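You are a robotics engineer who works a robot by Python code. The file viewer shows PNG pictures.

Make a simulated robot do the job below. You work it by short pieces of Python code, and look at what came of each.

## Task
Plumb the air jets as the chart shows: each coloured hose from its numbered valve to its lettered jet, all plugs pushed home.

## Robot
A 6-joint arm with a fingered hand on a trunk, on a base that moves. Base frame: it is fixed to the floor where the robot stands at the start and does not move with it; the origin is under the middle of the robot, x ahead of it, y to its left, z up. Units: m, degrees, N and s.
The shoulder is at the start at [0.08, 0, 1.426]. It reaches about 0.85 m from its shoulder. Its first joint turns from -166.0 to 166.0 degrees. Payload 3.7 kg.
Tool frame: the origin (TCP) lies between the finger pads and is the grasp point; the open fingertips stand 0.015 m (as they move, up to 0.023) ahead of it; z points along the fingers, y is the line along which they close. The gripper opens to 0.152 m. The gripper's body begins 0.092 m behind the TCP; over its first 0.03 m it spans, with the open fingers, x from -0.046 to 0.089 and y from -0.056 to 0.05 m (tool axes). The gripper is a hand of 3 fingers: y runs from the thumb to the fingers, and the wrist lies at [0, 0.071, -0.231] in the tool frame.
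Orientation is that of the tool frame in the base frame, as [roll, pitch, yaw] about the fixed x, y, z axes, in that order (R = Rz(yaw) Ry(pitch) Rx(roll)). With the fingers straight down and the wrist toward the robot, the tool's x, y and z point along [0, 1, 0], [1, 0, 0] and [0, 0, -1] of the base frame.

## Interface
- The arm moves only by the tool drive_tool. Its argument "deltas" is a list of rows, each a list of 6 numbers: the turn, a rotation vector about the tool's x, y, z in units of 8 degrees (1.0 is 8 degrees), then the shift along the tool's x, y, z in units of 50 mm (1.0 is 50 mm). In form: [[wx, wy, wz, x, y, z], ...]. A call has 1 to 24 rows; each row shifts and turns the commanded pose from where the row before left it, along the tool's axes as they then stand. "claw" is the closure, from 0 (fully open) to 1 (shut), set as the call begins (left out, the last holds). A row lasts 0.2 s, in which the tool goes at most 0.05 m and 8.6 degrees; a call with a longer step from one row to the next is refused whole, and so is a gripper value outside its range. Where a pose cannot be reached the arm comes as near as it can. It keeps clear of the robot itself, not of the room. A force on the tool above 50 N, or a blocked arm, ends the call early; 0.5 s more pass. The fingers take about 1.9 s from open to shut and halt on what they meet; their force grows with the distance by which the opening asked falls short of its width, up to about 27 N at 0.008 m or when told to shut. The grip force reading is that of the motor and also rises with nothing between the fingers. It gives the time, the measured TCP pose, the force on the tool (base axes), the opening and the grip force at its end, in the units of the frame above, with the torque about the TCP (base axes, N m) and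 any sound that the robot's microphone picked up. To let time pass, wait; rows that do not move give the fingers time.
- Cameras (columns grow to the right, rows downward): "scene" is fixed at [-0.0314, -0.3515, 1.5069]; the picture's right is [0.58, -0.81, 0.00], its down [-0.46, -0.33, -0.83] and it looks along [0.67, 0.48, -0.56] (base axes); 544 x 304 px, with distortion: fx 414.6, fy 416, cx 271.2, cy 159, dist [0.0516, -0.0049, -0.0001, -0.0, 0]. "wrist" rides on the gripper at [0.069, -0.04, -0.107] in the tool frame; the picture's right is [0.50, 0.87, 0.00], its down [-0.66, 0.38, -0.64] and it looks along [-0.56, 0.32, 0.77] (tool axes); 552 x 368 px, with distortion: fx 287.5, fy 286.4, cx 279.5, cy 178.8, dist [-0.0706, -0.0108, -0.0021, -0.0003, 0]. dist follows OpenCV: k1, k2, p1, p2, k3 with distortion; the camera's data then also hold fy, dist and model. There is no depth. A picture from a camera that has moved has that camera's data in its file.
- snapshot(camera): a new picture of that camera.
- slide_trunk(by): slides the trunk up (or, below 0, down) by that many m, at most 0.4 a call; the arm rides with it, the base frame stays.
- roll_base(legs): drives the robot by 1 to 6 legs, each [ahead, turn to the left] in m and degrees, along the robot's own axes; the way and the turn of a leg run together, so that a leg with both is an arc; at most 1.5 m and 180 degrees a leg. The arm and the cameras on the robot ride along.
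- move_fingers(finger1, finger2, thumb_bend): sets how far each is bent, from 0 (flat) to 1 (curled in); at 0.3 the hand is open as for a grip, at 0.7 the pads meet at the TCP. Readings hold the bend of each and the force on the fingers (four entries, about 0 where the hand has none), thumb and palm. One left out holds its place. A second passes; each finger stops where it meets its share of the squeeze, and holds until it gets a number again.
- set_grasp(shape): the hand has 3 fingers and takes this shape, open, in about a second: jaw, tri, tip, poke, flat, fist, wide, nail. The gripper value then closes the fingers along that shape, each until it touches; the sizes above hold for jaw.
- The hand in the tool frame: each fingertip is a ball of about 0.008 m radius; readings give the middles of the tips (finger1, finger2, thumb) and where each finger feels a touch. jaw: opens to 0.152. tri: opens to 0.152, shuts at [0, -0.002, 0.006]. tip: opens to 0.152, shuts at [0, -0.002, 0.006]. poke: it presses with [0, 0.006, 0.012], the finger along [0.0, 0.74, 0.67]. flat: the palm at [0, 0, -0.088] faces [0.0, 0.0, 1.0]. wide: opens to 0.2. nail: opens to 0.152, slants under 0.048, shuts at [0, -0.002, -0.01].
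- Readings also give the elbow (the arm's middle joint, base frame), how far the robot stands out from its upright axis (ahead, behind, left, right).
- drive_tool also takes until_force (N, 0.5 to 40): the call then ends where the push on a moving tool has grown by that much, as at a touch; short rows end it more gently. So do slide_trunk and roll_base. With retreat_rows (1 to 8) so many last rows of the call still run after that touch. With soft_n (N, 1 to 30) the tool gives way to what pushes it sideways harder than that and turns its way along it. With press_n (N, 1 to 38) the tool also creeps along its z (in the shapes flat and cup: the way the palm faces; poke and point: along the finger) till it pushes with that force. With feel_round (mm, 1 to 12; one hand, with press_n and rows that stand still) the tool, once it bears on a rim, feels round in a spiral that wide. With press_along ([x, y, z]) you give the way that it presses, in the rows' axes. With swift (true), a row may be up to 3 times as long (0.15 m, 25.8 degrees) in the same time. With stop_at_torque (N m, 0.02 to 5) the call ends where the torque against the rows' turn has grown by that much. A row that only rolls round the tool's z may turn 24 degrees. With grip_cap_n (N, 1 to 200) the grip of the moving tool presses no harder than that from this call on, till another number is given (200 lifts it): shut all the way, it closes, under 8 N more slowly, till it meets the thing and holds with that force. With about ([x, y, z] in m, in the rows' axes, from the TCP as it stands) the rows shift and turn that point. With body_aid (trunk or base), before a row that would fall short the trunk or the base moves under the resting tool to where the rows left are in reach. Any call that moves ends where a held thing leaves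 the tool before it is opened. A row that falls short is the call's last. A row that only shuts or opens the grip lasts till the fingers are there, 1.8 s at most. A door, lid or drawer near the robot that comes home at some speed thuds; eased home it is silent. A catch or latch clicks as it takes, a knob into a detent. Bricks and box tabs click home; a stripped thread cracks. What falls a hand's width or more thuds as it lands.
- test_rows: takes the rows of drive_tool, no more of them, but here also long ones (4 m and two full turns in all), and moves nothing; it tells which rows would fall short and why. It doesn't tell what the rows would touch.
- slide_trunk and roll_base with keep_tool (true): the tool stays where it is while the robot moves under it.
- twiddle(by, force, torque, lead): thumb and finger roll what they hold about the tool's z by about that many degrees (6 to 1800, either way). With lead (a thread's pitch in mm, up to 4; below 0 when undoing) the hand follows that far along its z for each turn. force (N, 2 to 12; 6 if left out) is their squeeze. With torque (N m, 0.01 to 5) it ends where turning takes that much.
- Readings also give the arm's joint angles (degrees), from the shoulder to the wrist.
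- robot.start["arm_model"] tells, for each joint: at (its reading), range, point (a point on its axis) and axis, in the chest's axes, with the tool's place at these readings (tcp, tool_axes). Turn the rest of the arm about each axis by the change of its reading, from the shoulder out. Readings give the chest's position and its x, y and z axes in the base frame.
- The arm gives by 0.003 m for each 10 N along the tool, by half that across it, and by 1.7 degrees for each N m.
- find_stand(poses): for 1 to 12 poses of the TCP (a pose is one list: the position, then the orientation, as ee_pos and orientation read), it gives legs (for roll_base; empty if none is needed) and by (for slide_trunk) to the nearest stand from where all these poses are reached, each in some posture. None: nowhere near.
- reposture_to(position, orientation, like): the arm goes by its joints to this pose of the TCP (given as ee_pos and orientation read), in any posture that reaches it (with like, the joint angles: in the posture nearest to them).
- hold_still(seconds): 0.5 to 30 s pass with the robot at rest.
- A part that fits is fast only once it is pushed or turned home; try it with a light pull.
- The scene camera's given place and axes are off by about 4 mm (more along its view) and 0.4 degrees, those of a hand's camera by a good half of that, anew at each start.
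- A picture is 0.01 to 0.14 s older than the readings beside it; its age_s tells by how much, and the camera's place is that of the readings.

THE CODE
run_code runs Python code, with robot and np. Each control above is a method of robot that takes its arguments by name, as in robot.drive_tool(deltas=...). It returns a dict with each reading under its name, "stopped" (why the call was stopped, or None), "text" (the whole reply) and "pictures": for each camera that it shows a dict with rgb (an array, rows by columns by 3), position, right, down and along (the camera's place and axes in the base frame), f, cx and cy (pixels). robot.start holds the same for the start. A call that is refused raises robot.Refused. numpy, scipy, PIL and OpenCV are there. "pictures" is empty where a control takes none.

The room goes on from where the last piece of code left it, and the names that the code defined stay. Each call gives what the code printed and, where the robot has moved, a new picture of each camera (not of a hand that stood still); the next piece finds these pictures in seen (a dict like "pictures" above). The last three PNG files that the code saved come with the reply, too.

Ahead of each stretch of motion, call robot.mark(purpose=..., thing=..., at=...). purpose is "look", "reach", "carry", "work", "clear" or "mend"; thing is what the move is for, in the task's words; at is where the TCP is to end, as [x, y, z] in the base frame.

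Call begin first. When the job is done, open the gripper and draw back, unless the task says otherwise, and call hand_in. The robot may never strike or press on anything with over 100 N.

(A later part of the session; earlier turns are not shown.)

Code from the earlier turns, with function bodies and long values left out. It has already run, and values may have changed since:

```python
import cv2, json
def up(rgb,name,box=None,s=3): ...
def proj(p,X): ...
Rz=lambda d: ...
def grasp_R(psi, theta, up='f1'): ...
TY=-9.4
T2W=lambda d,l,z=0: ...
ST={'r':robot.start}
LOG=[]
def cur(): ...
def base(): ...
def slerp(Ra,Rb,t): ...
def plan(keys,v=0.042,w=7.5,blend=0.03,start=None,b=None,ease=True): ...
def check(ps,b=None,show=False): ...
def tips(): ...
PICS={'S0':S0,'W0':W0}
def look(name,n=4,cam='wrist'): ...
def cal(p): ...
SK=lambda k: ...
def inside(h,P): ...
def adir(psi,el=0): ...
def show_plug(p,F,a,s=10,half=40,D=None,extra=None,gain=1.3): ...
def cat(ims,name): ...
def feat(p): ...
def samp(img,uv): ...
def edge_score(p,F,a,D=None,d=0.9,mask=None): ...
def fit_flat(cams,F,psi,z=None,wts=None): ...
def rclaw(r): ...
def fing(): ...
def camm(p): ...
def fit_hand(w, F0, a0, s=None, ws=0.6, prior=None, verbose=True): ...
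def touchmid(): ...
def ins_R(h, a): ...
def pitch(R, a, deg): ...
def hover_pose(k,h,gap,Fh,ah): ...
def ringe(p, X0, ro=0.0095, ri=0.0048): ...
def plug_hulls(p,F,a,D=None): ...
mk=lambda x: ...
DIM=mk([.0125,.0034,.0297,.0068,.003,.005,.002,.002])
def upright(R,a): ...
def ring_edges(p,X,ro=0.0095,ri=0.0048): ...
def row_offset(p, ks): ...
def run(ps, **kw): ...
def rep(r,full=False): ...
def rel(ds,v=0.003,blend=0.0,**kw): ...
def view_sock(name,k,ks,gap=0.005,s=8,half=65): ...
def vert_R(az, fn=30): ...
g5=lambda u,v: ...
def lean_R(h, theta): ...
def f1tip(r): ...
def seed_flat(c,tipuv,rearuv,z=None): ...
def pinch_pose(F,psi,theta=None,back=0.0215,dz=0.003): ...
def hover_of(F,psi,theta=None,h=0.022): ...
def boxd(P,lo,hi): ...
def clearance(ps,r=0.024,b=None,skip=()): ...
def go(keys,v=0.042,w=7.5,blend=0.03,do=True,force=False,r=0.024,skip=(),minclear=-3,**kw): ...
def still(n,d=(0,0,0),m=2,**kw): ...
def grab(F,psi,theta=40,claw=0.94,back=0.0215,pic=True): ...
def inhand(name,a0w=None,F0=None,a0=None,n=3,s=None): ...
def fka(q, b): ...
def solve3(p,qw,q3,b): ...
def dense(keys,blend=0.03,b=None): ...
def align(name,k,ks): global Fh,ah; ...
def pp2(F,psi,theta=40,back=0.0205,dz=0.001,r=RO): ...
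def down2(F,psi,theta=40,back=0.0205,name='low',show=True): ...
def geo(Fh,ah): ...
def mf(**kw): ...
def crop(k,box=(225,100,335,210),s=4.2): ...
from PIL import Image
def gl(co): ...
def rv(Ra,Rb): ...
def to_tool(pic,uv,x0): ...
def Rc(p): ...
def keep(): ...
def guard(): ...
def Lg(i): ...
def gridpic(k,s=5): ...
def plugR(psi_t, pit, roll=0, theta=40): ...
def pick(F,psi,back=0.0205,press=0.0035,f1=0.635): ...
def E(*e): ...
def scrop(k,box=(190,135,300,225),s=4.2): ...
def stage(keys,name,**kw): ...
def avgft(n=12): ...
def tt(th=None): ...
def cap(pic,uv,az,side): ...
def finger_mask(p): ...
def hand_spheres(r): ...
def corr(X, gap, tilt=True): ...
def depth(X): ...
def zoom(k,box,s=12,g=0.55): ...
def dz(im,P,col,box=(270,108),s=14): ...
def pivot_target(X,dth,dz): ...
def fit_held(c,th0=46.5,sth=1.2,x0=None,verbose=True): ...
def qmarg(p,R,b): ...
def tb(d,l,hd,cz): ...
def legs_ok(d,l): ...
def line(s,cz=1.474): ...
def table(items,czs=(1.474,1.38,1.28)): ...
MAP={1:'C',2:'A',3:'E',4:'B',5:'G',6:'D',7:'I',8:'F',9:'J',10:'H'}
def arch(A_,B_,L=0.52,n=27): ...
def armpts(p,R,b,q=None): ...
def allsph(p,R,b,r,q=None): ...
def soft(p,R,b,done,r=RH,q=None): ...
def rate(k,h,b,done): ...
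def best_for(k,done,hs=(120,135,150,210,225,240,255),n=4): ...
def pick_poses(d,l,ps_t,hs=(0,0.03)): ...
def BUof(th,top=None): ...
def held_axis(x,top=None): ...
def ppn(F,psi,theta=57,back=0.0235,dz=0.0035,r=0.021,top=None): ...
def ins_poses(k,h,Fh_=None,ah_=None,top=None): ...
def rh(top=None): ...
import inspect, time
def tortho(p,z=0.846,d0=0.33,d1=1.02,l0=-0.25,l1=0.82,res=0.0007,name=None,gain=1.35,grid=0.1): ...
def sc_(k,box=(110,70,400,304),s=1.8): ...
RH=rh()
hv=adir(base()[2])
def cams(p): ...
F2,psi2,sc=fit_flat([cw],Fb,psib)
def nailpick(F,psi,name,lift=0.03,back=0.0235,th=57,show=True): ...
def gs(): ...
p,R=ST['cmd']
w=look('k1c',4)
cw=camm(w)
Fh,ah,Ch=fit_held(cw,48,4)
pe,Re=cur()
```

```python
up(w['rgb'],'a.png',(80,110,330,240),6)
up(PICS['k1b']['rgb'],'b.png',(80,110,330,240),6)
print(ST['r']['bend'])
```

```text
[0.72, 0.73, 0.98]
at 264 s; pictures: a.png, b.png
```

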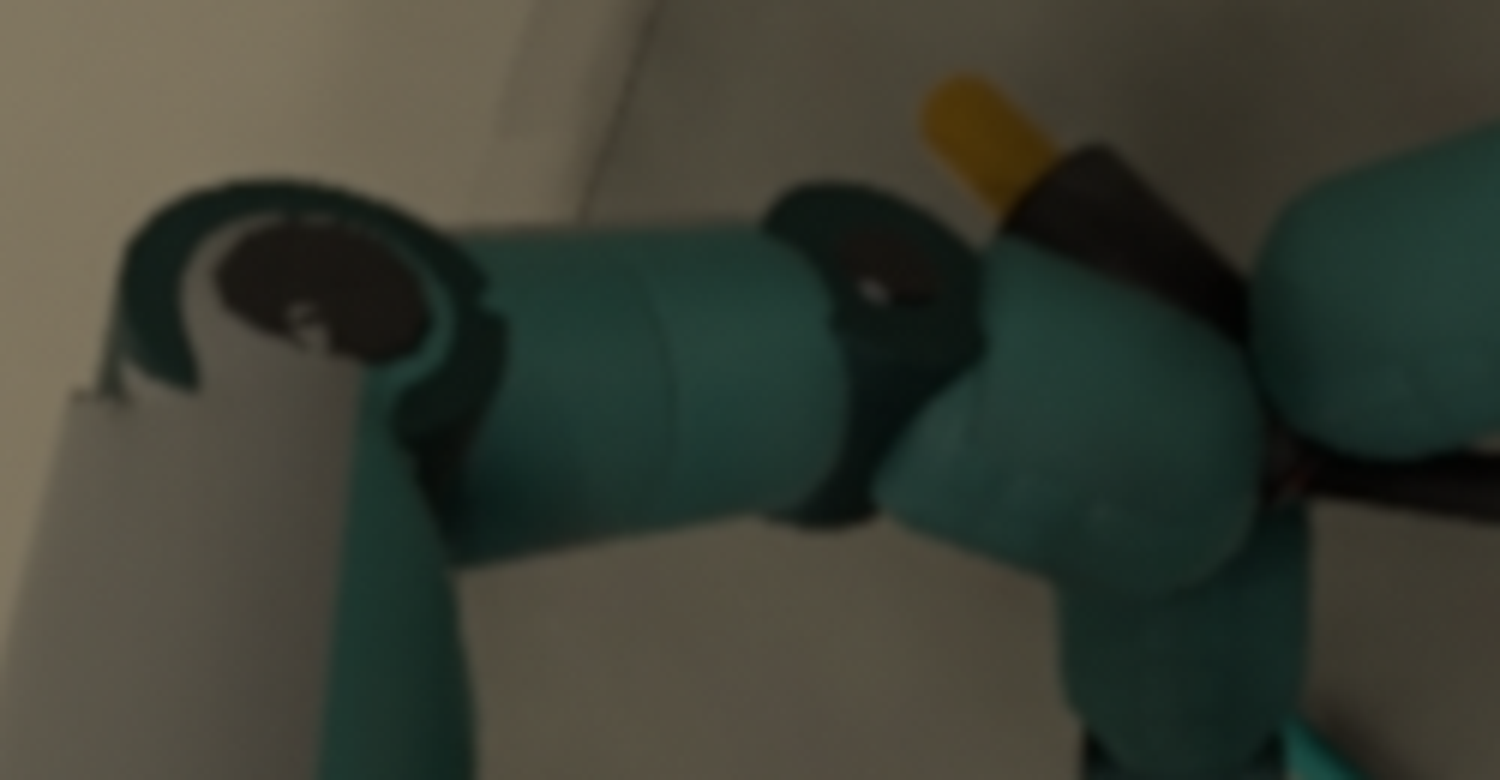

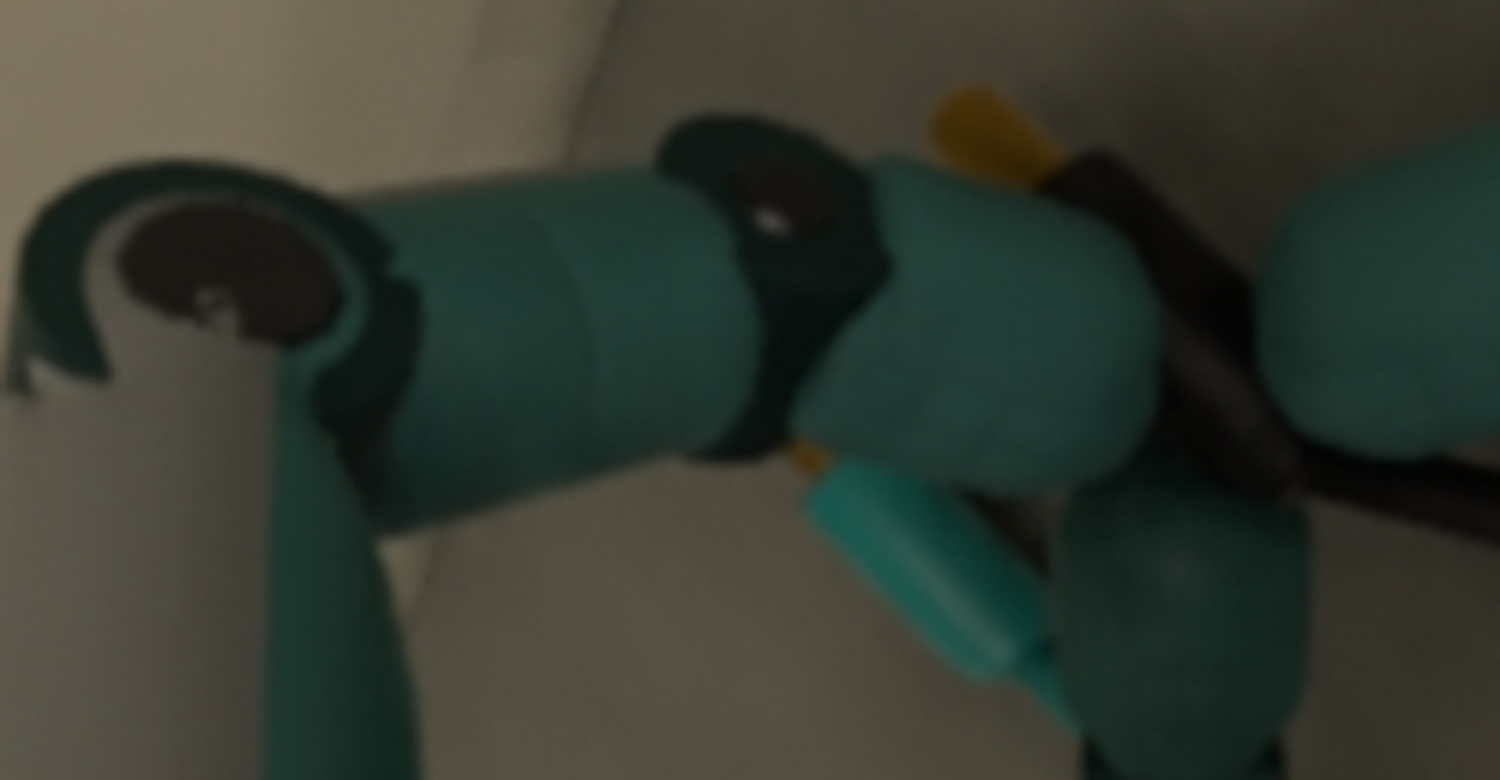

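```python
px=lambda x,y:(80+x/6-0.5,110+y/6-0.5)
for nm_,k,pts in [('c','k1c',[(322,292),(888,268)]),('b','k1b',[(232,272),(788,198)])]:
    print(nm_,[to_tool(PICS[k],px(*q),0.0095) for q in pts])
print('tip',np.round((Fh+ah*DIM['lb'])*1e3,1),ah)
for th_ in (54.4,46,40,34,28):
    a_=BUof(th_)[0]; C_=Fh-ah*0.0245; T_=C_+a_*0.037
    out=[]
    for q,r_ in (((0,-0.0515,-0.045),0.0105),((0,-0.0235,-0.0185),0.009),((0,-0.0028,-0.0184),0.009)):
        d=np.array(q)-T_; out.append((round((-d@a_-r_)*1e3,1),round(np.linalg.norm(d-a_*(d@a_))*1e3)))
    print(th_,out)
```

```text
c [array([  9.5, -53.1, -40.7]), array([  9.5, -26. , -19.5])]
b [array([  9.5, -57.1, -41.8]), array([  9.5, -33.1, -17. ])]
tip [  2.3 -22.8  14.8] [ 0.0441 -0.8126  0.5811]
54.4 [(np.float64(1.0), 65), (np.float64(9.8), 28), (np.float64(26.6), 15)]
46 [(np.float64(10.8), 68), (np.float64(14.1), 30), (np.float64(28.9), 15)]
40 [(np.float64(18.1), 70), (np.float64(17.3), 31), (np.float64(30.5), 15)]
34 [(np.float64(25.4), 70), (np.float64(20.6), 32), (np.float64(32.1), 15)]
28 [(np.float64(32.7), 70), (np.float64(24.0), 33), (np.float64(33.6), 14)]
at 264 s; pictures: none, as the robot has not moved
```

```python
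import scipy.optimize as so
HS=dict(lg=0.062,mu=0.7,n=14,L=0.433,wp=0.10,kink=1.0)
BOX=[((0.348,-0.21,0.70),(1.0,0.785,0.8395)),((0.452,-0.126,0.80),(0.517,0.272,0.8755)),((0.654,-0.126,0.80),(0.745,0.273,0.8755)),((0.0,-1.2,0.70),(1.0,-0.27,0.8395))]
def sdbox(P,lo,hi):
    c=(np.array(lo)+hi)/2; h=(np.array(hi)-lo)/2; d=P-c; q=np.abs(d)-h; o=np.maximum(q,0); no=np.linalg.norm(o,axis=1)
    ins=no<1e-12; g=np.sign(d)*o/np.maximum(no,1e-12)[:,None]; sd=no.copy()
    if ins.any():
        j=q[ins].argmax(1); gi=np.zeros((ins.sum(),3)); gi[np.arange(len(j)),j]=np.sign(d[ins][np.arange(len(j)),j]); g[ins]=gi; sd[ins]=q[ins].max(1)
    return sd,g
def hose_step(X,x0,t0,end=None,obs=None,it=120):
    # table coords. X: nodes (n+2) incl. loose plug tip; x0,t0: rear of the held plug and the way the hose leaves it
    n=HS['n']; l=np.r_[np.full(n,HS['L']/n),0.040]; k=np.full(n+1,HS['lg']**3/l[0]); k[0]*=2; k[-1]*=HS['kink']
    m=np.r_[np.full(n,l[0]),0]; m[-2]+=HS['wp']*0.55-l[0]/2; m[-1]=HS['wp']*0.45
    rad=np.r_[np.full(n-1,0.003),0.0068,0.0068]; kc=120.
    def contacts(P):
        out=[]
        for lo,hi in BOX:
            sd,g=sdbox(P,lo,hi); out.append((np.maximum(rad-sd,0),g))
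        if obs is not None:
            C,Rr=obs; D=P[:,None]-C[None]; d=np.linalg.norm(D,axis=2); pen=Rr[None]+rad[:,None]-d; j=pen.argmax(1); i=np.arange(len(P))
            out.append((np.maximum(pen[i,j],0)*0.5,D[i,j]/d[i,j][:,None]*0.5))
        return out
    Pp=X[1:]; Nn=sum(kc*c[0] for c in contacts(Pp)[:len(BOX)]); Nn=np.minimum(Nn,0.25); eps=3e-4
    def fg(u):
        u=u.reshape(-1,3); nu=np.linalg.norm(u,axis=1,keepdims=True); t=u/nu; P=x0+np.cumsum(t*l[:,None],0)
        dt=np.diff(np.vstack([t0,t]),axis=0); En=0.5*(k*(dt**2).sum(1)).sum(); gt=k[:,None]*dt; gt[:-1]-=k[1:,None]*dt[1:]
        En+=m@P[:,2]; gP=np.zeros_like(P); gP[:,2]=m
        for pen,g in contacts(P): En+=0.5*kc*(pen**2).sum(); gP-=kc*pen[:,None]*g
        dv=(P-Pp)*[1,1,0]; s_=np.sqrt((dv**2).sum(1)+eps**2); En+=HS['mu']*Nn@s_; gP+=(HS['mu']*Nn/s_)[:,None]*dv
        if end is not None:
            for i,q in ((-2,end[0]),(-1,end[1])): En+=150*((P[i]-q)**2).sum(); gP[i]+=300*(P[i]-q)
        gt+=l[:,None]*np.cumsum(gP[::-1],0)[::-1]; gu=(gt-t*(gt*t).sum(1,keepdims=True))/nu
        return En*100,gu.ravel()*100
    u0=np.diff(np.vstack([x0,X[1:]]),axis=0); u0/=np.linalg.norm(u0,axis=1,keepdims=True)
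    u=so.minimize(fg,u0.ravel(),jac=True,method='L-BFGS-B',options=dict(maxiter=it,maxcor=30)).x.reshape(-1,3); t=u/np.linalg.norm(u,axis=1,keepdims=True)
    return np.vstack([x0,x0+np.cumsum(t*l[:,None],0)])
def hose_init(pts):
    pts=np.array(pts,float); c=np.r_[0,np.cumsum(np.linalg.norm(np.diff(pts,axis=0),axis=1))]; n=HS['n']; s_=np.r_[np.linspace(0,HS['L'],n+1),HS['L']+0.04]/(HS['L']+0.04)*c[-1]
    return np.stack([np.interp(s_,c,pts[:,j]) for j in range(3)],1)
def TW(X): return np.asarray(X)@Rz(TY).T
def WT_(X): return np.asarray(X)@Rz(-TY).T
def draw_hose(k,Xs,box=(150,100,400,290),s=4):
    c=cal(PICS[k]); im=cv2.resize(np.clip(PICS[k]['rgb'][box[1]:box[3],box[0]:box[2]]*1.3,0,255).astype(np.uint8),None,fx=s,fy=s,interpolation=cv2.INTER_CUBIC)
    for X,col in zip(Xs,[(0,255,255),(255,0,255),(255,255,255),(255,128,0)]*5):
        uv=((proj(c,TW(X))-box[:2]+.5)*s).astype(np.int32); cv2.polylines(im,[uv],False,col,1)
    return im
t0_=time.time(); Xs=[]
v3=WT_(SK('3'))+[0,0,0.0297]
for lg in (0.045,0.06,0.075):
    HS['lg']=lg; X=hose_init([v3,v3+[-0.02,0.01,0.05],(0.58,0.21,0.86),(0.535,0.27,0.843),(0.53,0.43,0.846)])
    for i in range(12): X=hose_step(X,v3,np.array([0,0,1.]))
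    Xs.append(X)
print(time.time()-t0_)
Image.fromarray(draw_hose('s101',Xs,(170,130,350,230),8)).save('a.png')
```

```text
0.22355937957763672
at 264 s; pictures: a.png
```

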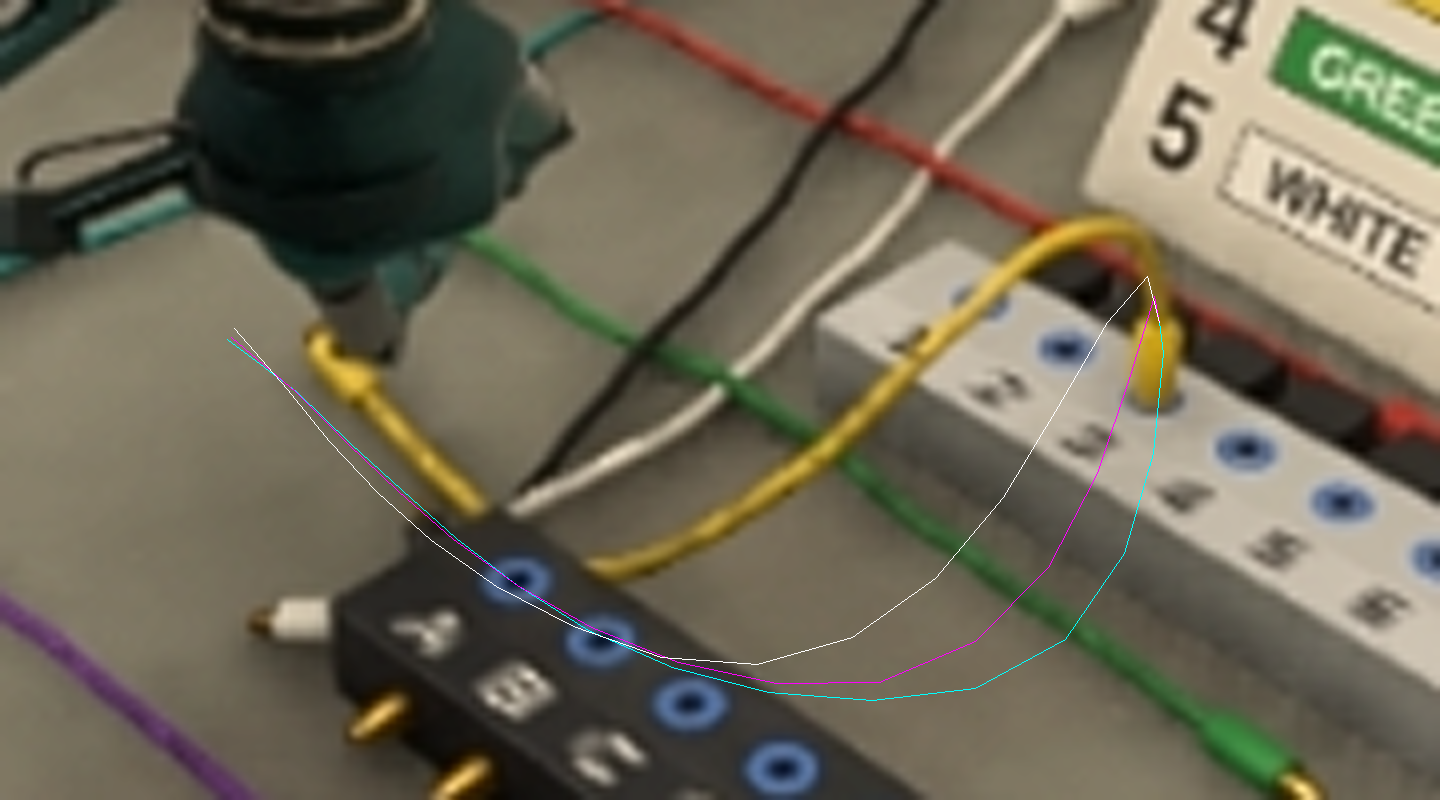

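```python
Xs=[]
for lg in (0.085,0.10,0.12):
    HS['lg']=lg; X=hose_init([v3,v3+[-0.015,0.02,0.05],(0.60,0.235,0.88),(0.535,0.26,0.843),(0.525,0.30,0.843),(0.515,0.42,0.846)])
    for i in range(12): X=hose_step(X,v3,np.array([0,0,1.]),it=400)
    Xs.append(X); print(lg,X[:,2].max(),X[-1])
Image.fromarray(draw_hose('s101',Xs,(170,130,350,230),8)).save('a.png')
Xa=[]
e_=WT_(SK('E'))
for lg in (0.085,0.10,0.12):
    HS['lg']=lg; X=hose_init(np.vstack([WT_(arch(SK('3'),SK('E'),0.433)),e_-[0,0,0.01]]))
    for i in range(6): X=hose_step(X,v3,np.array([0,0,1.]),end=(e_+[0,0,0.0297],e_-[0,0,0.0103]),it=400)
    Xa.append(X); print(X[:,2].max())
Image.fromarray(draw_hose('s201',Xa,(230,110,370,250),6)).save('b.png')
```

```text
0.085 0.9400942669711246 [0.5174 0.4663 0.8461]
0.1 0.9482324508773404 [0.5076 0.4673 0.8461]
0.12 0.9632110255032345 [0.5135 0.438  0.8461]
1.0616411168538709
1.0645651970573815
1.0660020078665702
at 264 s; pictures: a.png, b.png
```

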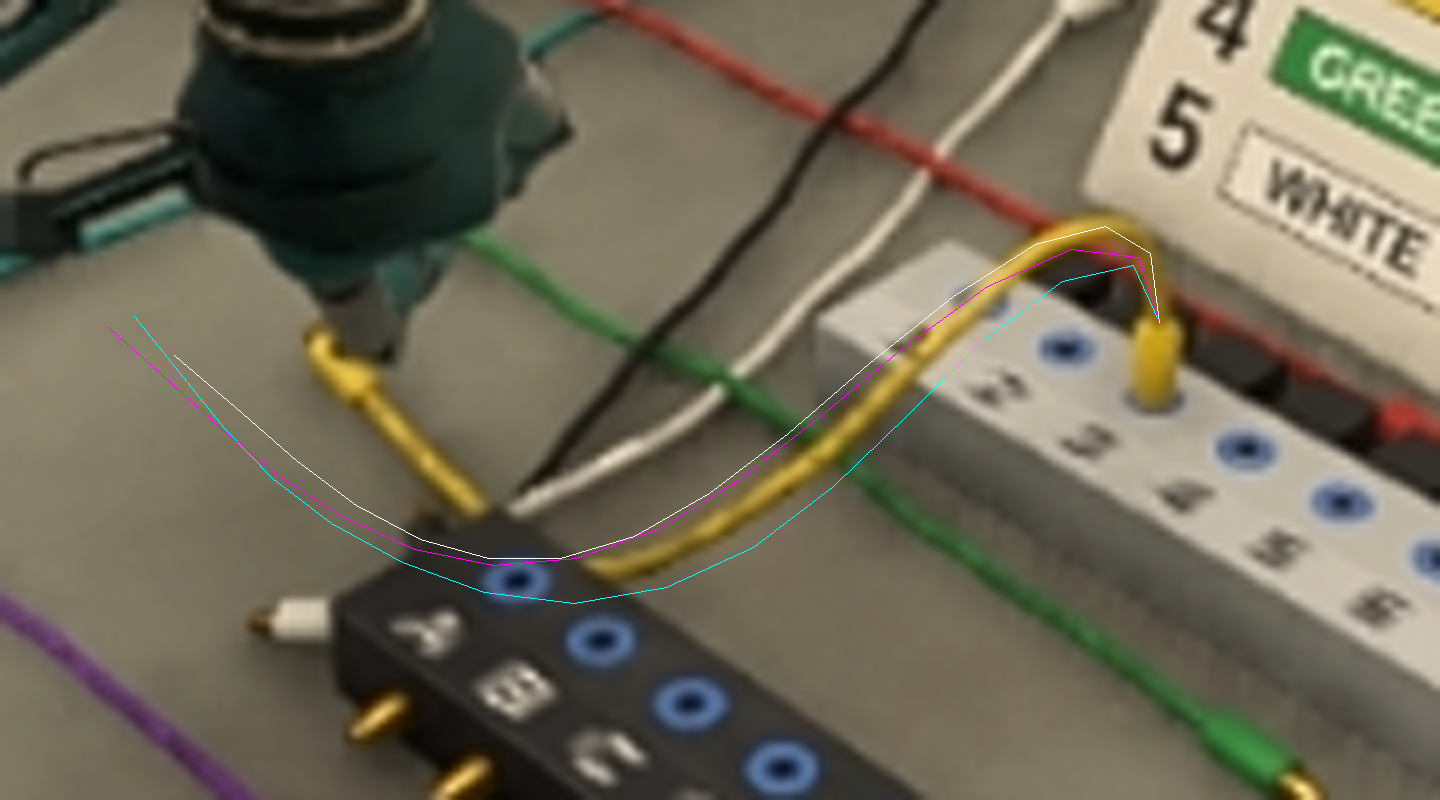

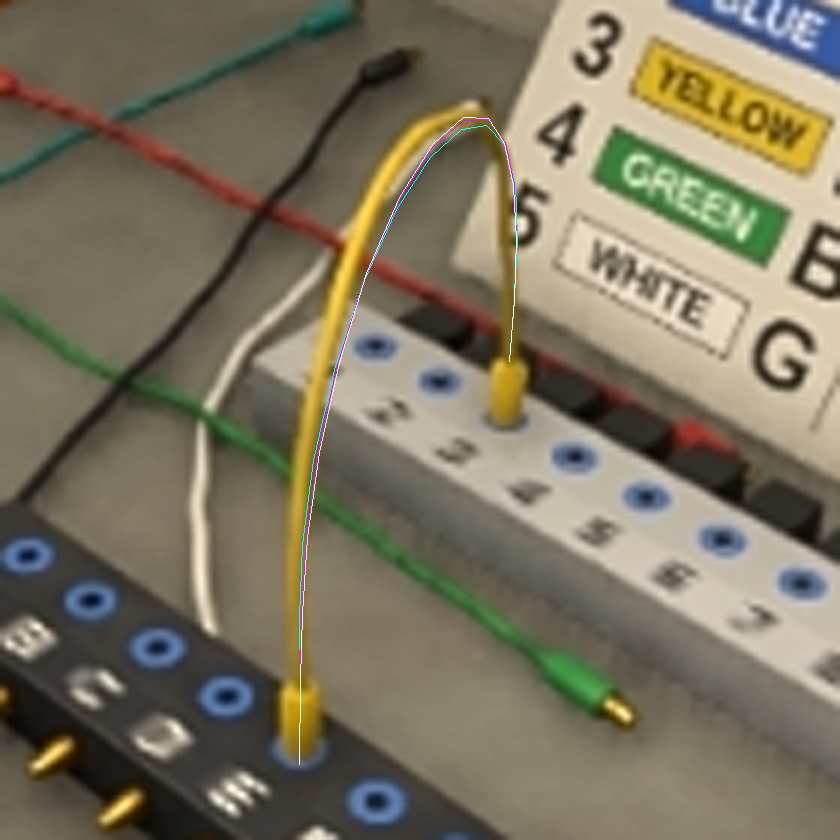

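```python
HS.update(lg=0.118,L=0.436)
src=inspect.getsource(hand_spheres).replace('-0.0445','-0.0415'); exec(src)
def densify(X,k=4):
    s_=np.linspace(0,len(X)-1,(len(X)-1)*k+1); return np.stack([np.interp(s_,range(len(X)),X[:,j]) for j in range(3)],1)
def arch_model(v,j):
    v_=WT_(SK(str(v)))+[0,0,0.0297]; e_=WT_(SK(j)); X=hose_init(np.vstack([WT_(arch(SK(str(v)),SK(j),0.433)),e_-[0,0,0.01]]))
    for i in range(6): X=hose_step(X,v_,np.array([0,0,1.]),end=(e_+[0,0,0.0297],e_-[0,0,0.0103]),it=400)
    return X
AM={v:arch_model(v,MAP[v]) for v in MAP}
ARCH={v:TW(densify(AM[v][:-1],2)) for v in MAP}
DONE=[3]
def simpath(ps,X,Fh_,ah_,sub=3,bs=None,end=None,r=None,arches=True):
    out=[]; AO=np.vstack([densify(AM[v],3) for v in DONE])
    for i in range(len(ps)-1):
        for u in np.linspace(0,1,sub+1)[1:]:
            p_=ps[i][0]+(ps[i+1][0]-ps[i][0])*u; R_=slerp(ps[i][1],ps[i+1][1],u)
            x0=WT_(p_+R_@(Fh_-ah_*0.0297)); t0=WT_(-R_@ah_)
            N_,C_,Rr_=hand_spheres(r or RH); keep_=[n not in('f1','f2','th') for n in N_]; C_=WT_(p_+C_[keep_]@R_.T); Rr_=Rr_[keep_]
            if arches: C_=np.vstack([C_,AO]); Rr_=np.r_[Rr_,np.full(len(AO),0.013)]
            X=hose_step(X,x0,t0,end=end,obs=(C_,Rr_),it=200)
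        out.append(X)
    return out
def plot_hose(Xs,name=None,ps=None,every=1,extra=(),S=800):
    im=np.full((int(0.85*S),int(1.15*S)+int(0.85*S),3),40,np.uint8)
    top=lambda P:np.stack([(0.85-P[:,1])*S,(1.03-P[:,0])*S],1).astype(np.int32)
    side=lambda P:np.stack([1.15*S+(0.65-P[:,1])*S,(1.5-P[:,2])*S],1).astype(np.int32)
    for lo,hi in BOX[:3]:
        q=top(np.array([lo,hi])); cv2.rectangle(im,tuple(map(int,q[0])),tuple(map(int,q[1])),(130,130,130),1)
        q=side(np.array([(lo[0],lo[1],max(lo[2],0.8)),(hi[0],min(hi[1],0.65),hi[2])])); cv2.rectangle(im,tuple(map(int,q[0])),tuple(map(int,q[1])),(130,130,130),1)
    cv2.polylines(im,[top(np.array([(0.8,0.29,0),(0.8,-0.13,0)]))],False,(200,200,200),2)
    for v in DONE:
        for f_ in (top,side): cv2.polylines(im,[f_(AM[v])],False,(200,200,0),1)
    for L_,col in extra: cv2.polylines(im,[top(np.array(L_,float))],False,col,2)
    for i,X in enumerate(Xs):
        if i%every and i!=len(Xs)-1: continue
        u=i/max(len(Xs)-1,1); col=(int(255*u),int(120+60*u),int(255*(1-u))); last=i==len(Xs)-1
        for f_ in (top,side):
            cv2.polylines(im,[f_(X)],False,col,2 if last else 1,cv2.LINE_AA); cv2.polylines(im,[f_(X[-2:])],False,(255,255,255) if last else col,4); cv2.circle(im,tuple(map(int,f_(X[:1])[0])),3,col,-1)
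    if name: Image.fromarray(im).save(name)
    return im
def endinfo(X):
    d=X[-1]-X[-2]; print('loose plug F',np.round(X[-2]+d*0.74,3),'az %.0f el %.0f'%(np.degrees(np.arctan2(d[1],d[0])),np.degrees(np.arcsin(d[2]/0.04))))
LYING={'green':([(0.625,0.56),(0.625,0.3),(0.618,0.04)],(0,200,0)),'teal':([(0.96,0.503),(0.6,0.51),(0.45,0.533)],(0,180,180)),'red':([(0.762,0.61),(0.775,0.1)],(220,0,0)),'white':([(0.93,0.377),(0.7,0.315),(0.6,0.26),(0.53,0.18)],(230,230,230)),'purple':([(0.404,0.68),(0.4,0.17)],(150,0,200)),'orange':([(0.97,0.659),(0.465,0.657)],(255,120,0)),'pink':([(0.97,0.748),(0.468,0.732)],(255,150,200)),'blue':([(0.4,-0.162),(0.9,-0.162)],(0,60,255))}
pc,Rc0=ST['cmd']; x0=WT_(pc+Rc0@(Fh-ah*0.0297))
Xb=hose_init([x0,(0.78,0.39,0.85),(0.62,0.32,0.846),(0.52,0.29,0.846),(0.485,0.29,0.846)])
for i in range(4): Xb=hose_step(Xb,x0,WT_(-Rc0@ah),it=300)
ahp=BUof(46)[0]; Cp=Fh-ah*0.0245; Fhp=Cp+ahp*0.0245
pD,RD=hover_pose('D',228,0.03,Fhp,ahp)
b0=base()[:3]+(1.474,)
for apex in [(0.62,0.42,1.22),(0.60,0.38,1.20),(0.66,0.45,1.22)]:
  for s_ in (0.09,0,-0.1): print(apex,s_,[ (round(m),None if q is None else np.round(q)) for m,q in [qmarg(T2W(*apex),slerp(Rc0,RD,u),line(s_)) for u in (0.5,0.8,1)]])
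```

```text
(0.62, 0.42, 1.22) 0.09 [(-22, array([  19.,   23.,  154.,  -58., -137., -135.])), (-47, array([  34.,   26.,  152.,  -45., -162., -102.])), (-54, array([  43.,   23.,  152.,   24., -169.,  -22.]))]
(0.62, 0.42, 1.22) 0 [(-16, array([  13.,   29.,  135.,  -53., -131., -119.])), (-38, array([  24.,   31.,  134.,  -32., -153.,  -79.])), (-44, array([  31.,   28.,  136.,    9., -159.,  -25.]))]
(0.62, 0.42, 1.22) -0.1 [(-7, array([  10.,   38.,  112.,  -47., -122., -105.])), (-27, array([  18.,   39.,  112.,  -24., -142.,  -63.])), (-31, array([  24.,   36.,  115.,    5., -146.,  -22.]))]
(0.6, 0.38, 1.2) 0.09 [(-21, array([  27.,   16.,  160.,  -49., -136., -134.])), (-45, array([  44.,   19.,  156.,  -33., -160., -100.])), (-52, array([  54.,   17.,  154.,   23., -167.,  -34.]))]
(0.6, 0.38, 1.2) 0 [(-15, array([  18.,   22.,  142.,  -49., -130., -121.])), (-37, array([  31.,   24.,  141.,  -29., -152.,  -82.])), (-43, array([  39.,   22.,  141.,   11., -158.,  -31.]))]
(0.6, 0.38, 1.2) -0.1 [(-8, array([  13.,   31.,  121.,  -46., -123., -108.])), (-28, array([  23.,   33.,  120.,  -24., -143.,  -67.])), (-32, array([  28.,   30.,  122.,    6., -147.,  -26.]))]
(0.66, 0.45, 1.22) 0.09 [(-18, array([  17.,   26.,  143.,  -54., -133., -126.])), (-42, array([  29.,   28.,  142.,  -35., -157.,  -88.])), (-48, array([  37.,   26.,  142.,   13., -163.,  -27.]))]
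(0.66, 0.45, 1.22) 0 [(-11, array([  13.,   33.,  124.,  -49., -126., -112.])), (-32, array([  22.,   35.,  123.,  -27., -147.,  -71.])), (-37, array([  28.,   32.,  125.,    6., -152.,  -25.]))]
(0.66, 0.45, 1.22) -0.1 [(-2, array([  10.,   43.,   98.,  -44., -117.,  -98.])), (-20, array([  17.,   44.,   99.,  -21., -135.,  -58.])), (-23, array([  22.,   41.,  102.,    4., -138.,  -21.]))]
at 264 s; pictures: none, as the robot has not moved
```

```python
def TR(az,dn,spin):
    # fingers point along table azimuth az, dn below level; spin 0 = thumb on top, 90 = thumb on the right, 180 = thumb below
    return grasp_R(az+TY,dn,'th')@Rz(spin)
def unTR(R):
    z=WT_(R[:,2]); az=np.degrees(np.arctan2(z[1],z[0])); dn=-np.degrees(np.arcsin(z[2])); Q=TR(az,dn,0).T@R; return np.round([az,dn,np.degrees(np.arctan2(Q[1,0],Q[0,0]))],1)
print(unTR(Rc0),unTR(RD),WT_(TR(0,0,90)@[0,-1,0]))
def trypath(keys,start,b,X,Fh_,ah_,name='a.png',v=0.04,w=7.5,blend=0.08,end=None,ly=(),every=2,sim=True):
    ps=plan(keys,v=v,w=w,blend=blend,start=start,b=b); mm=[qmarg(p_,R_,b)[0] for p_,R_ in ps]
    print(check(ps,b)); print('marg',[int(m) for m in mm]); print('soft',[int(round(soft(p_,R_,b,DONE,RH)[0]*1e3)) if m>-99 else None for (p_,R_),m in zip(ps,mm)]); print(clearance(ps[1:],RH,b))
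    if not sim: return ps,None
    Xs=simpath(ps,X,Fh_,ah_,end=end); plot_hose(Xs,name,every=every,extra=[LYING[k] for k in ly]); endinfo(Xs[-1]); return ps,Xs
RH=(0.0145,0.0145,0.004)
b0=line(0,1.474)
st=(pc+[0,0,0.094],Rc0)
# first leg, present stand, trunk raised
k1=[(T2W(0.80,0.55,1.14),TR(20,30,15))]
ps1,Xs1=trypath(k1,st,line(0.09),simpath([(pc,Rc0),st],Xb,Fh,ah,sub=8)[-1],Fh,ah,'a.png')
st2=(ps1[-1][0]-hv*0.09,ps1[-1][1]); X2=simpath([ps1[-1],st2],Xs1[-1],Fh,ah,sub=8)[-1]
k2=[(T2W(0.62,0.52,1.25),TR(35,12,50)),(T2W(0.56,0.33,1.17),TR(25,15,100)),(T2W(0.51,0.19,1.0),TR(35,35,160)),(pD,RD)]
ps2,Xs2=trypath(k2,st2,b0,X2,Fh,ah,'b.png',ly=('green','teal','red','white','purple'))
```

```text
[-2.8 57.   0. ] [  48.   44. -180.] [-0. -1.  0.]
rows 7 margin 38 maxstep 10 minJ6 25 end [  13.    2.  109.  -63.  -25. -109.]
marg [41, 40, 35, 31, 27, 24, 21, 20]
soft [-100, -100, -100, -100, -100, -100, -100, -100]
{}
loose plug F [0.536 0.331 0.847] az -130 el -8
rows 25 margin -2 maxstep 11 minJ6 25 end [  99.   -4.  105.    6. -101. -100.]
marg [20, 19, 16, 13, 11, 7, 4, 1, -1, -5, -9, -13, -17, -19, -18, -15, -11, -6, 1, 3, 8, 13, 20, 16, 14, 13]
soft [-100, -100, -100, -100, -100, -100, -100, -100, -100, -100, -100, -100, -100, -100, -100, -100, -100, -94, -80, -68, -57, -47, -31, -4, 4, -5]
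{'jets': (37, 'th'), 'plugs': (19, 'th')}
loose plug F [0.528 0.338 0.846] az 18 el 2
at 264 s; pictures: a.png, b.png
```

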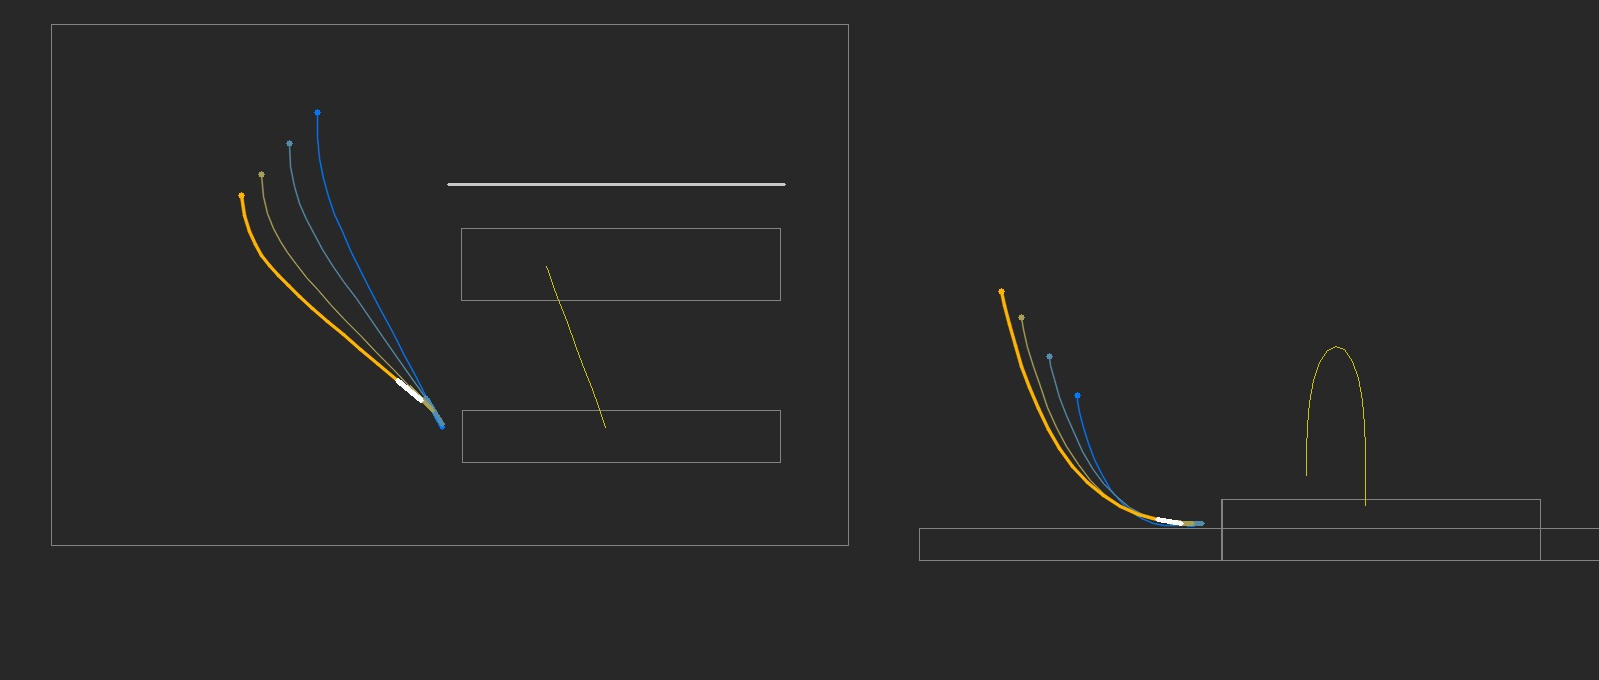

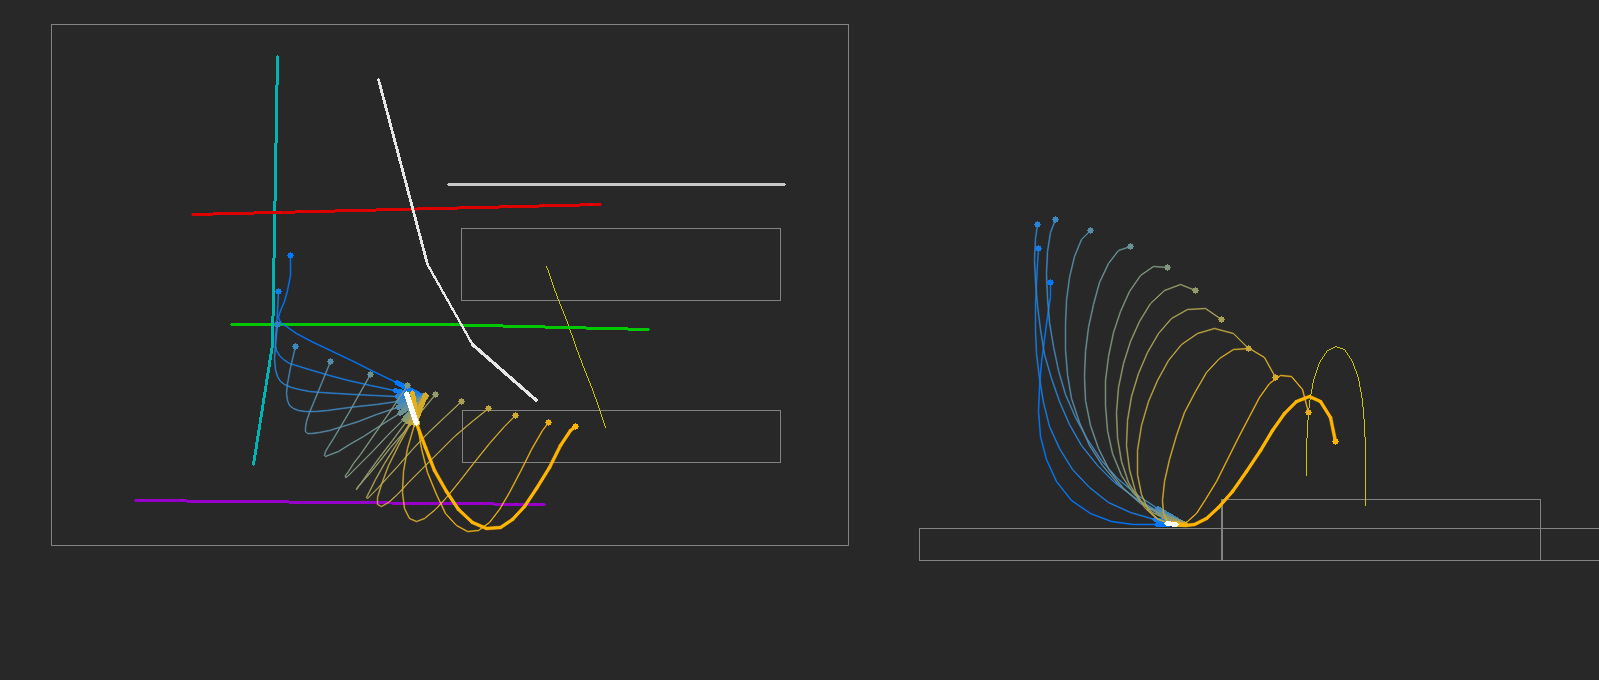

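```python
X1=simpath([(pc,Rc0),st],Xb,Fh,ah,sub=8)[-1]
for (ap,nm_) in [((0.66,0.70,1.20),'a.png'),((0.60,0.66,1.26),'b.png')]:
    k1=[(T2W(ap[0]+0.10,ap[1]+0.02,ap[2]-0.03),TR(35,25,15))]
    ps1,Xs1=trypath(k1,st,line(0.09),X1,Fh,ah,None)
    st2=(ps1[-1][0]-hv*0.09,ps1[-1][1]); X2=simpath([ps1[-1],st2],Xs1[-1],Fh,ah,sub=8)[-1]
    k2=[(T2W(*ap),TR(45,15,35)),(T2W(0.68,0.45,1.19),TR(30,20,80)),(T2W(0.58,0.27,1.06),TR(25,30,130)),(T2W(0.51,0.17,0.97),TR(35,40,165)),(pD,RD)]
    ps2,Xs2=trypath(k2,st2,b0,X2,Fh,ah,nm_,ly=('green','teal','red','white','purple'))
table([('t120',pick_poses(0.54,0.43,120)),('t105',pick_poses(0.54,0.43,105)),('t135',pick_poses(0.52,0.43,135))])
```

```text
rows 11 margin 41 maxstep 7 minJ6 24 end [ -3.  12.  98. -78. -24. -95.]
marg [41, 40, 38, 36, 34, 33, 32, 31, 31, 31, 32, 32]
soft [-100, -100, -100, -100, -100, -100, -100, -100, -100, -100, -100, -100]
{}
loose plug F [0.598 0.448 0.848] az -109 el -14
rows 24 margin 9 maxstep 11 minJ6 24 end [  99.   -4.  105.    6. -101. -100.]
marg [32, 32, 32, 32, 30, 26, 23, 20, 17, 15, 12, 9, 6, 2, 0, -2, -2, -1, 3, 8, 13, 17, 19, 14, 13]
soft [-100, -100, -100, -100, -100, -100, -100, -100, -100, -100, -100, -100, -100, -100, -100, -100, -100, -86, -72, -58, -45, -28, -3, 4, -5]
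{'jets': (37, 'th'), 'plugs': (19, 'th')}
loose plug F [0.586 0.445 0.846] az 32 el 2
rows 12 margin 25 maxstep 9 minJ6 27 end [  -7.    5.  122.  -54.  -34. -124.]
marg [41, 38, 35, 33, 31, 28, 26, 25, 24, 23, 23, 23, 24]
soft [-100, -100, -100, -100, -100, -100, -100, -100, -100, -100, -100, -100, -100]
{}
loose plug F [0.578 0.453 0.851] az -103 el -33
rows 24 margin 9 maxstep 12 minJ6 34 end [  99.   -4.  105.    6. -101. -100.]
marg [24, 24, 24, 23, 22, 20, 18, 16, 14, 13, 11, 9, 6, 2, 0, -2, -2, -1, 3, 8, 13, 17, 19, 14, 13]
soft [-100, -100, -100, -100, -100, -100, -100, -100, -100, -100, -100, -100, -100, -100, -100, -100, -100, -86, -72, -58, -45, -28, -3, 4, -5]
{'jets': (37, 'th'), 'plugs': (19, 'th')}
loose plug F [0.566 0.451 0.845] az 36 el 2
           -0.20 -0.10  0.00  0.09  0.18 | -0.20 -0.10  0.00  0.09  0.18 | -0.20 -0.10  0.00  0.09  0.18
t120         -99   -99   -99    -6   -19 |   -99     8    -4   -16   -31 |   -99     1    -9   -19   -33
t105         -99   -99    14     1   -15 |   -99    18     6    -7   -25 |    22    12     2   -11   -27
t135         -99   -99   -99   -12   -24 |   -99   -99   -13   -24   -38 |   -99    -9   -18   -28   -40
at 264 s; pictures: a.png, b.png
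```

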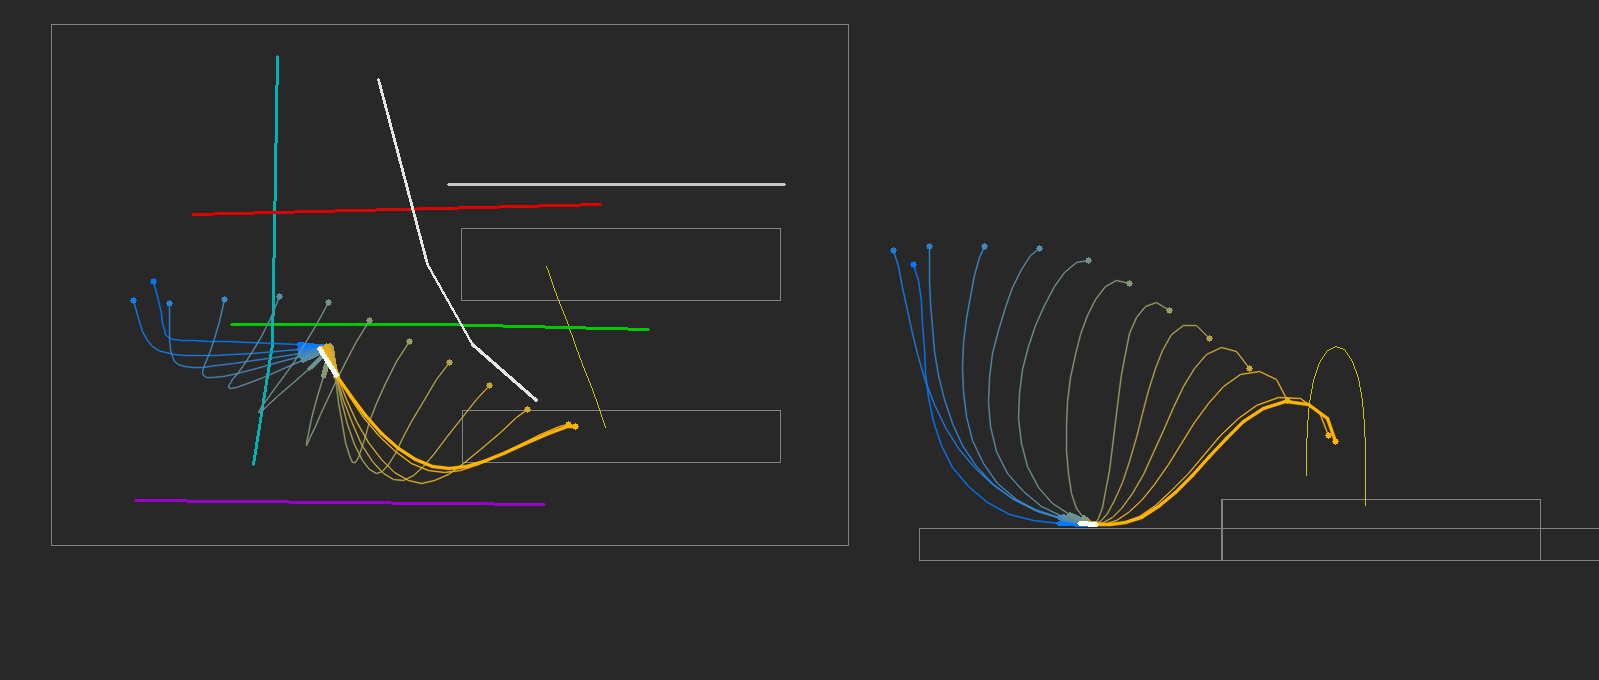

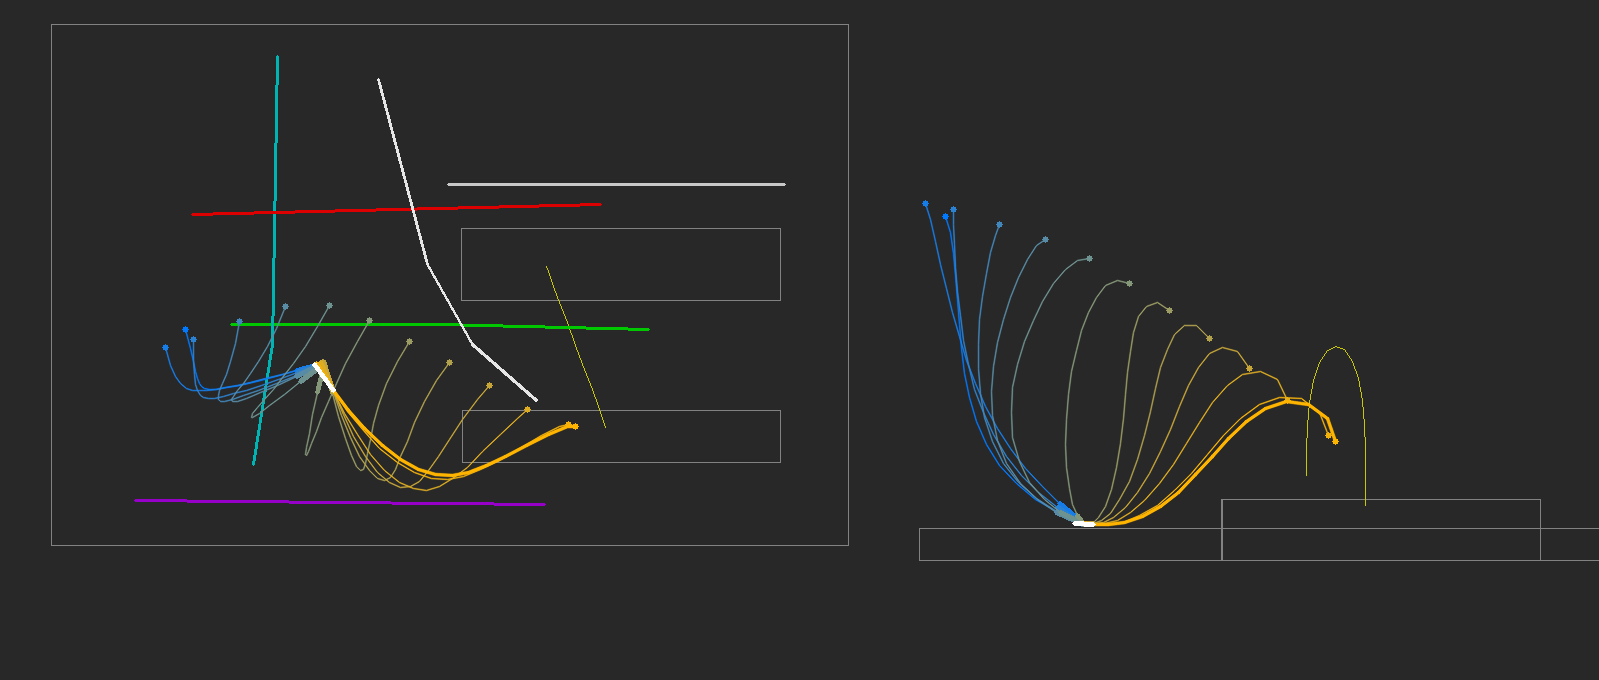

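```python
rep(robot.slide_trunk(by=0.094)); ST['cmd']=cur()
go([(T2W(0.695,0.675,1.23),TR(35,25,15))],v=0.036,r=RH); gs()
rep(robot.roll_base(legs=[[-0.09,0]])); ST['cmd']=cur(); gs(); print(base())
s=look('s202',4,'scene'); w=look('k1d',3)
Xb2=simpath([(pc,Rc0),st],Xb,Fh,ah,sub=8)[-1]
Image.fromarray(draw_hose('s202',[X2],(100,0,400,290),4)).save('a.png')
cat([crop('k1c'),crop('k1d')],'b.png')
```

```text
t 266.1 pos [0.9741, 0.2881, 0.9881] ori [-146.9, 0.2, -102.1] F [0.4, -0.5, 0.2] ff [0.6, 1.6, 0.0, 0.1] chz 1.4759 stop  []
rows 13 margin 24 maxstep 9 minJ6 26 end [  -7.    4.  123.  -55.  -34. -124.] | every row is in reach | {}
t 269.2 pos [0.7955, 0.5535, 1.2311] ori [-116.0, 13.4, -71.2] F [0.3, 0.0, 0.3] ff [0.8, 0.0, 0.1, 0.0] chz 1.4759 stop  []
[0.8, 0.0, 0.1] [[9.9, 6.1, -8.9], [-8.1, 5.0, -9.4], [0.2, -6.3, -12.1]] [[6.3, 1.9, -2.3], [0.0, 0.0, 0.0], [0.0, 0.0, 0.0]]
t 270.9 pos [0.7221, 0.5003, 1.2327] ori [-116.0, 13.5, -71.1] F [0.8, 0.4, -0.2] ff [0.9, 0.0, 0.0, 0.0] chz 1.4748 stop  []
[0.9, 0.0, 0.0] [[9.9, 6.1, -8.9], [-8.1, 5.0, -9.4], [0.2, -6.3, -12.1]] [[5.6, 1.3, -2.2], [0.0, 0.0, 0.0], [0.0, 0.0, 0.0]]
(0.226, 0.1662, np.float64(36.414942321362176), 1.4748)
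at 271 s; pictures: scene, wrist, a.png, b.png
```

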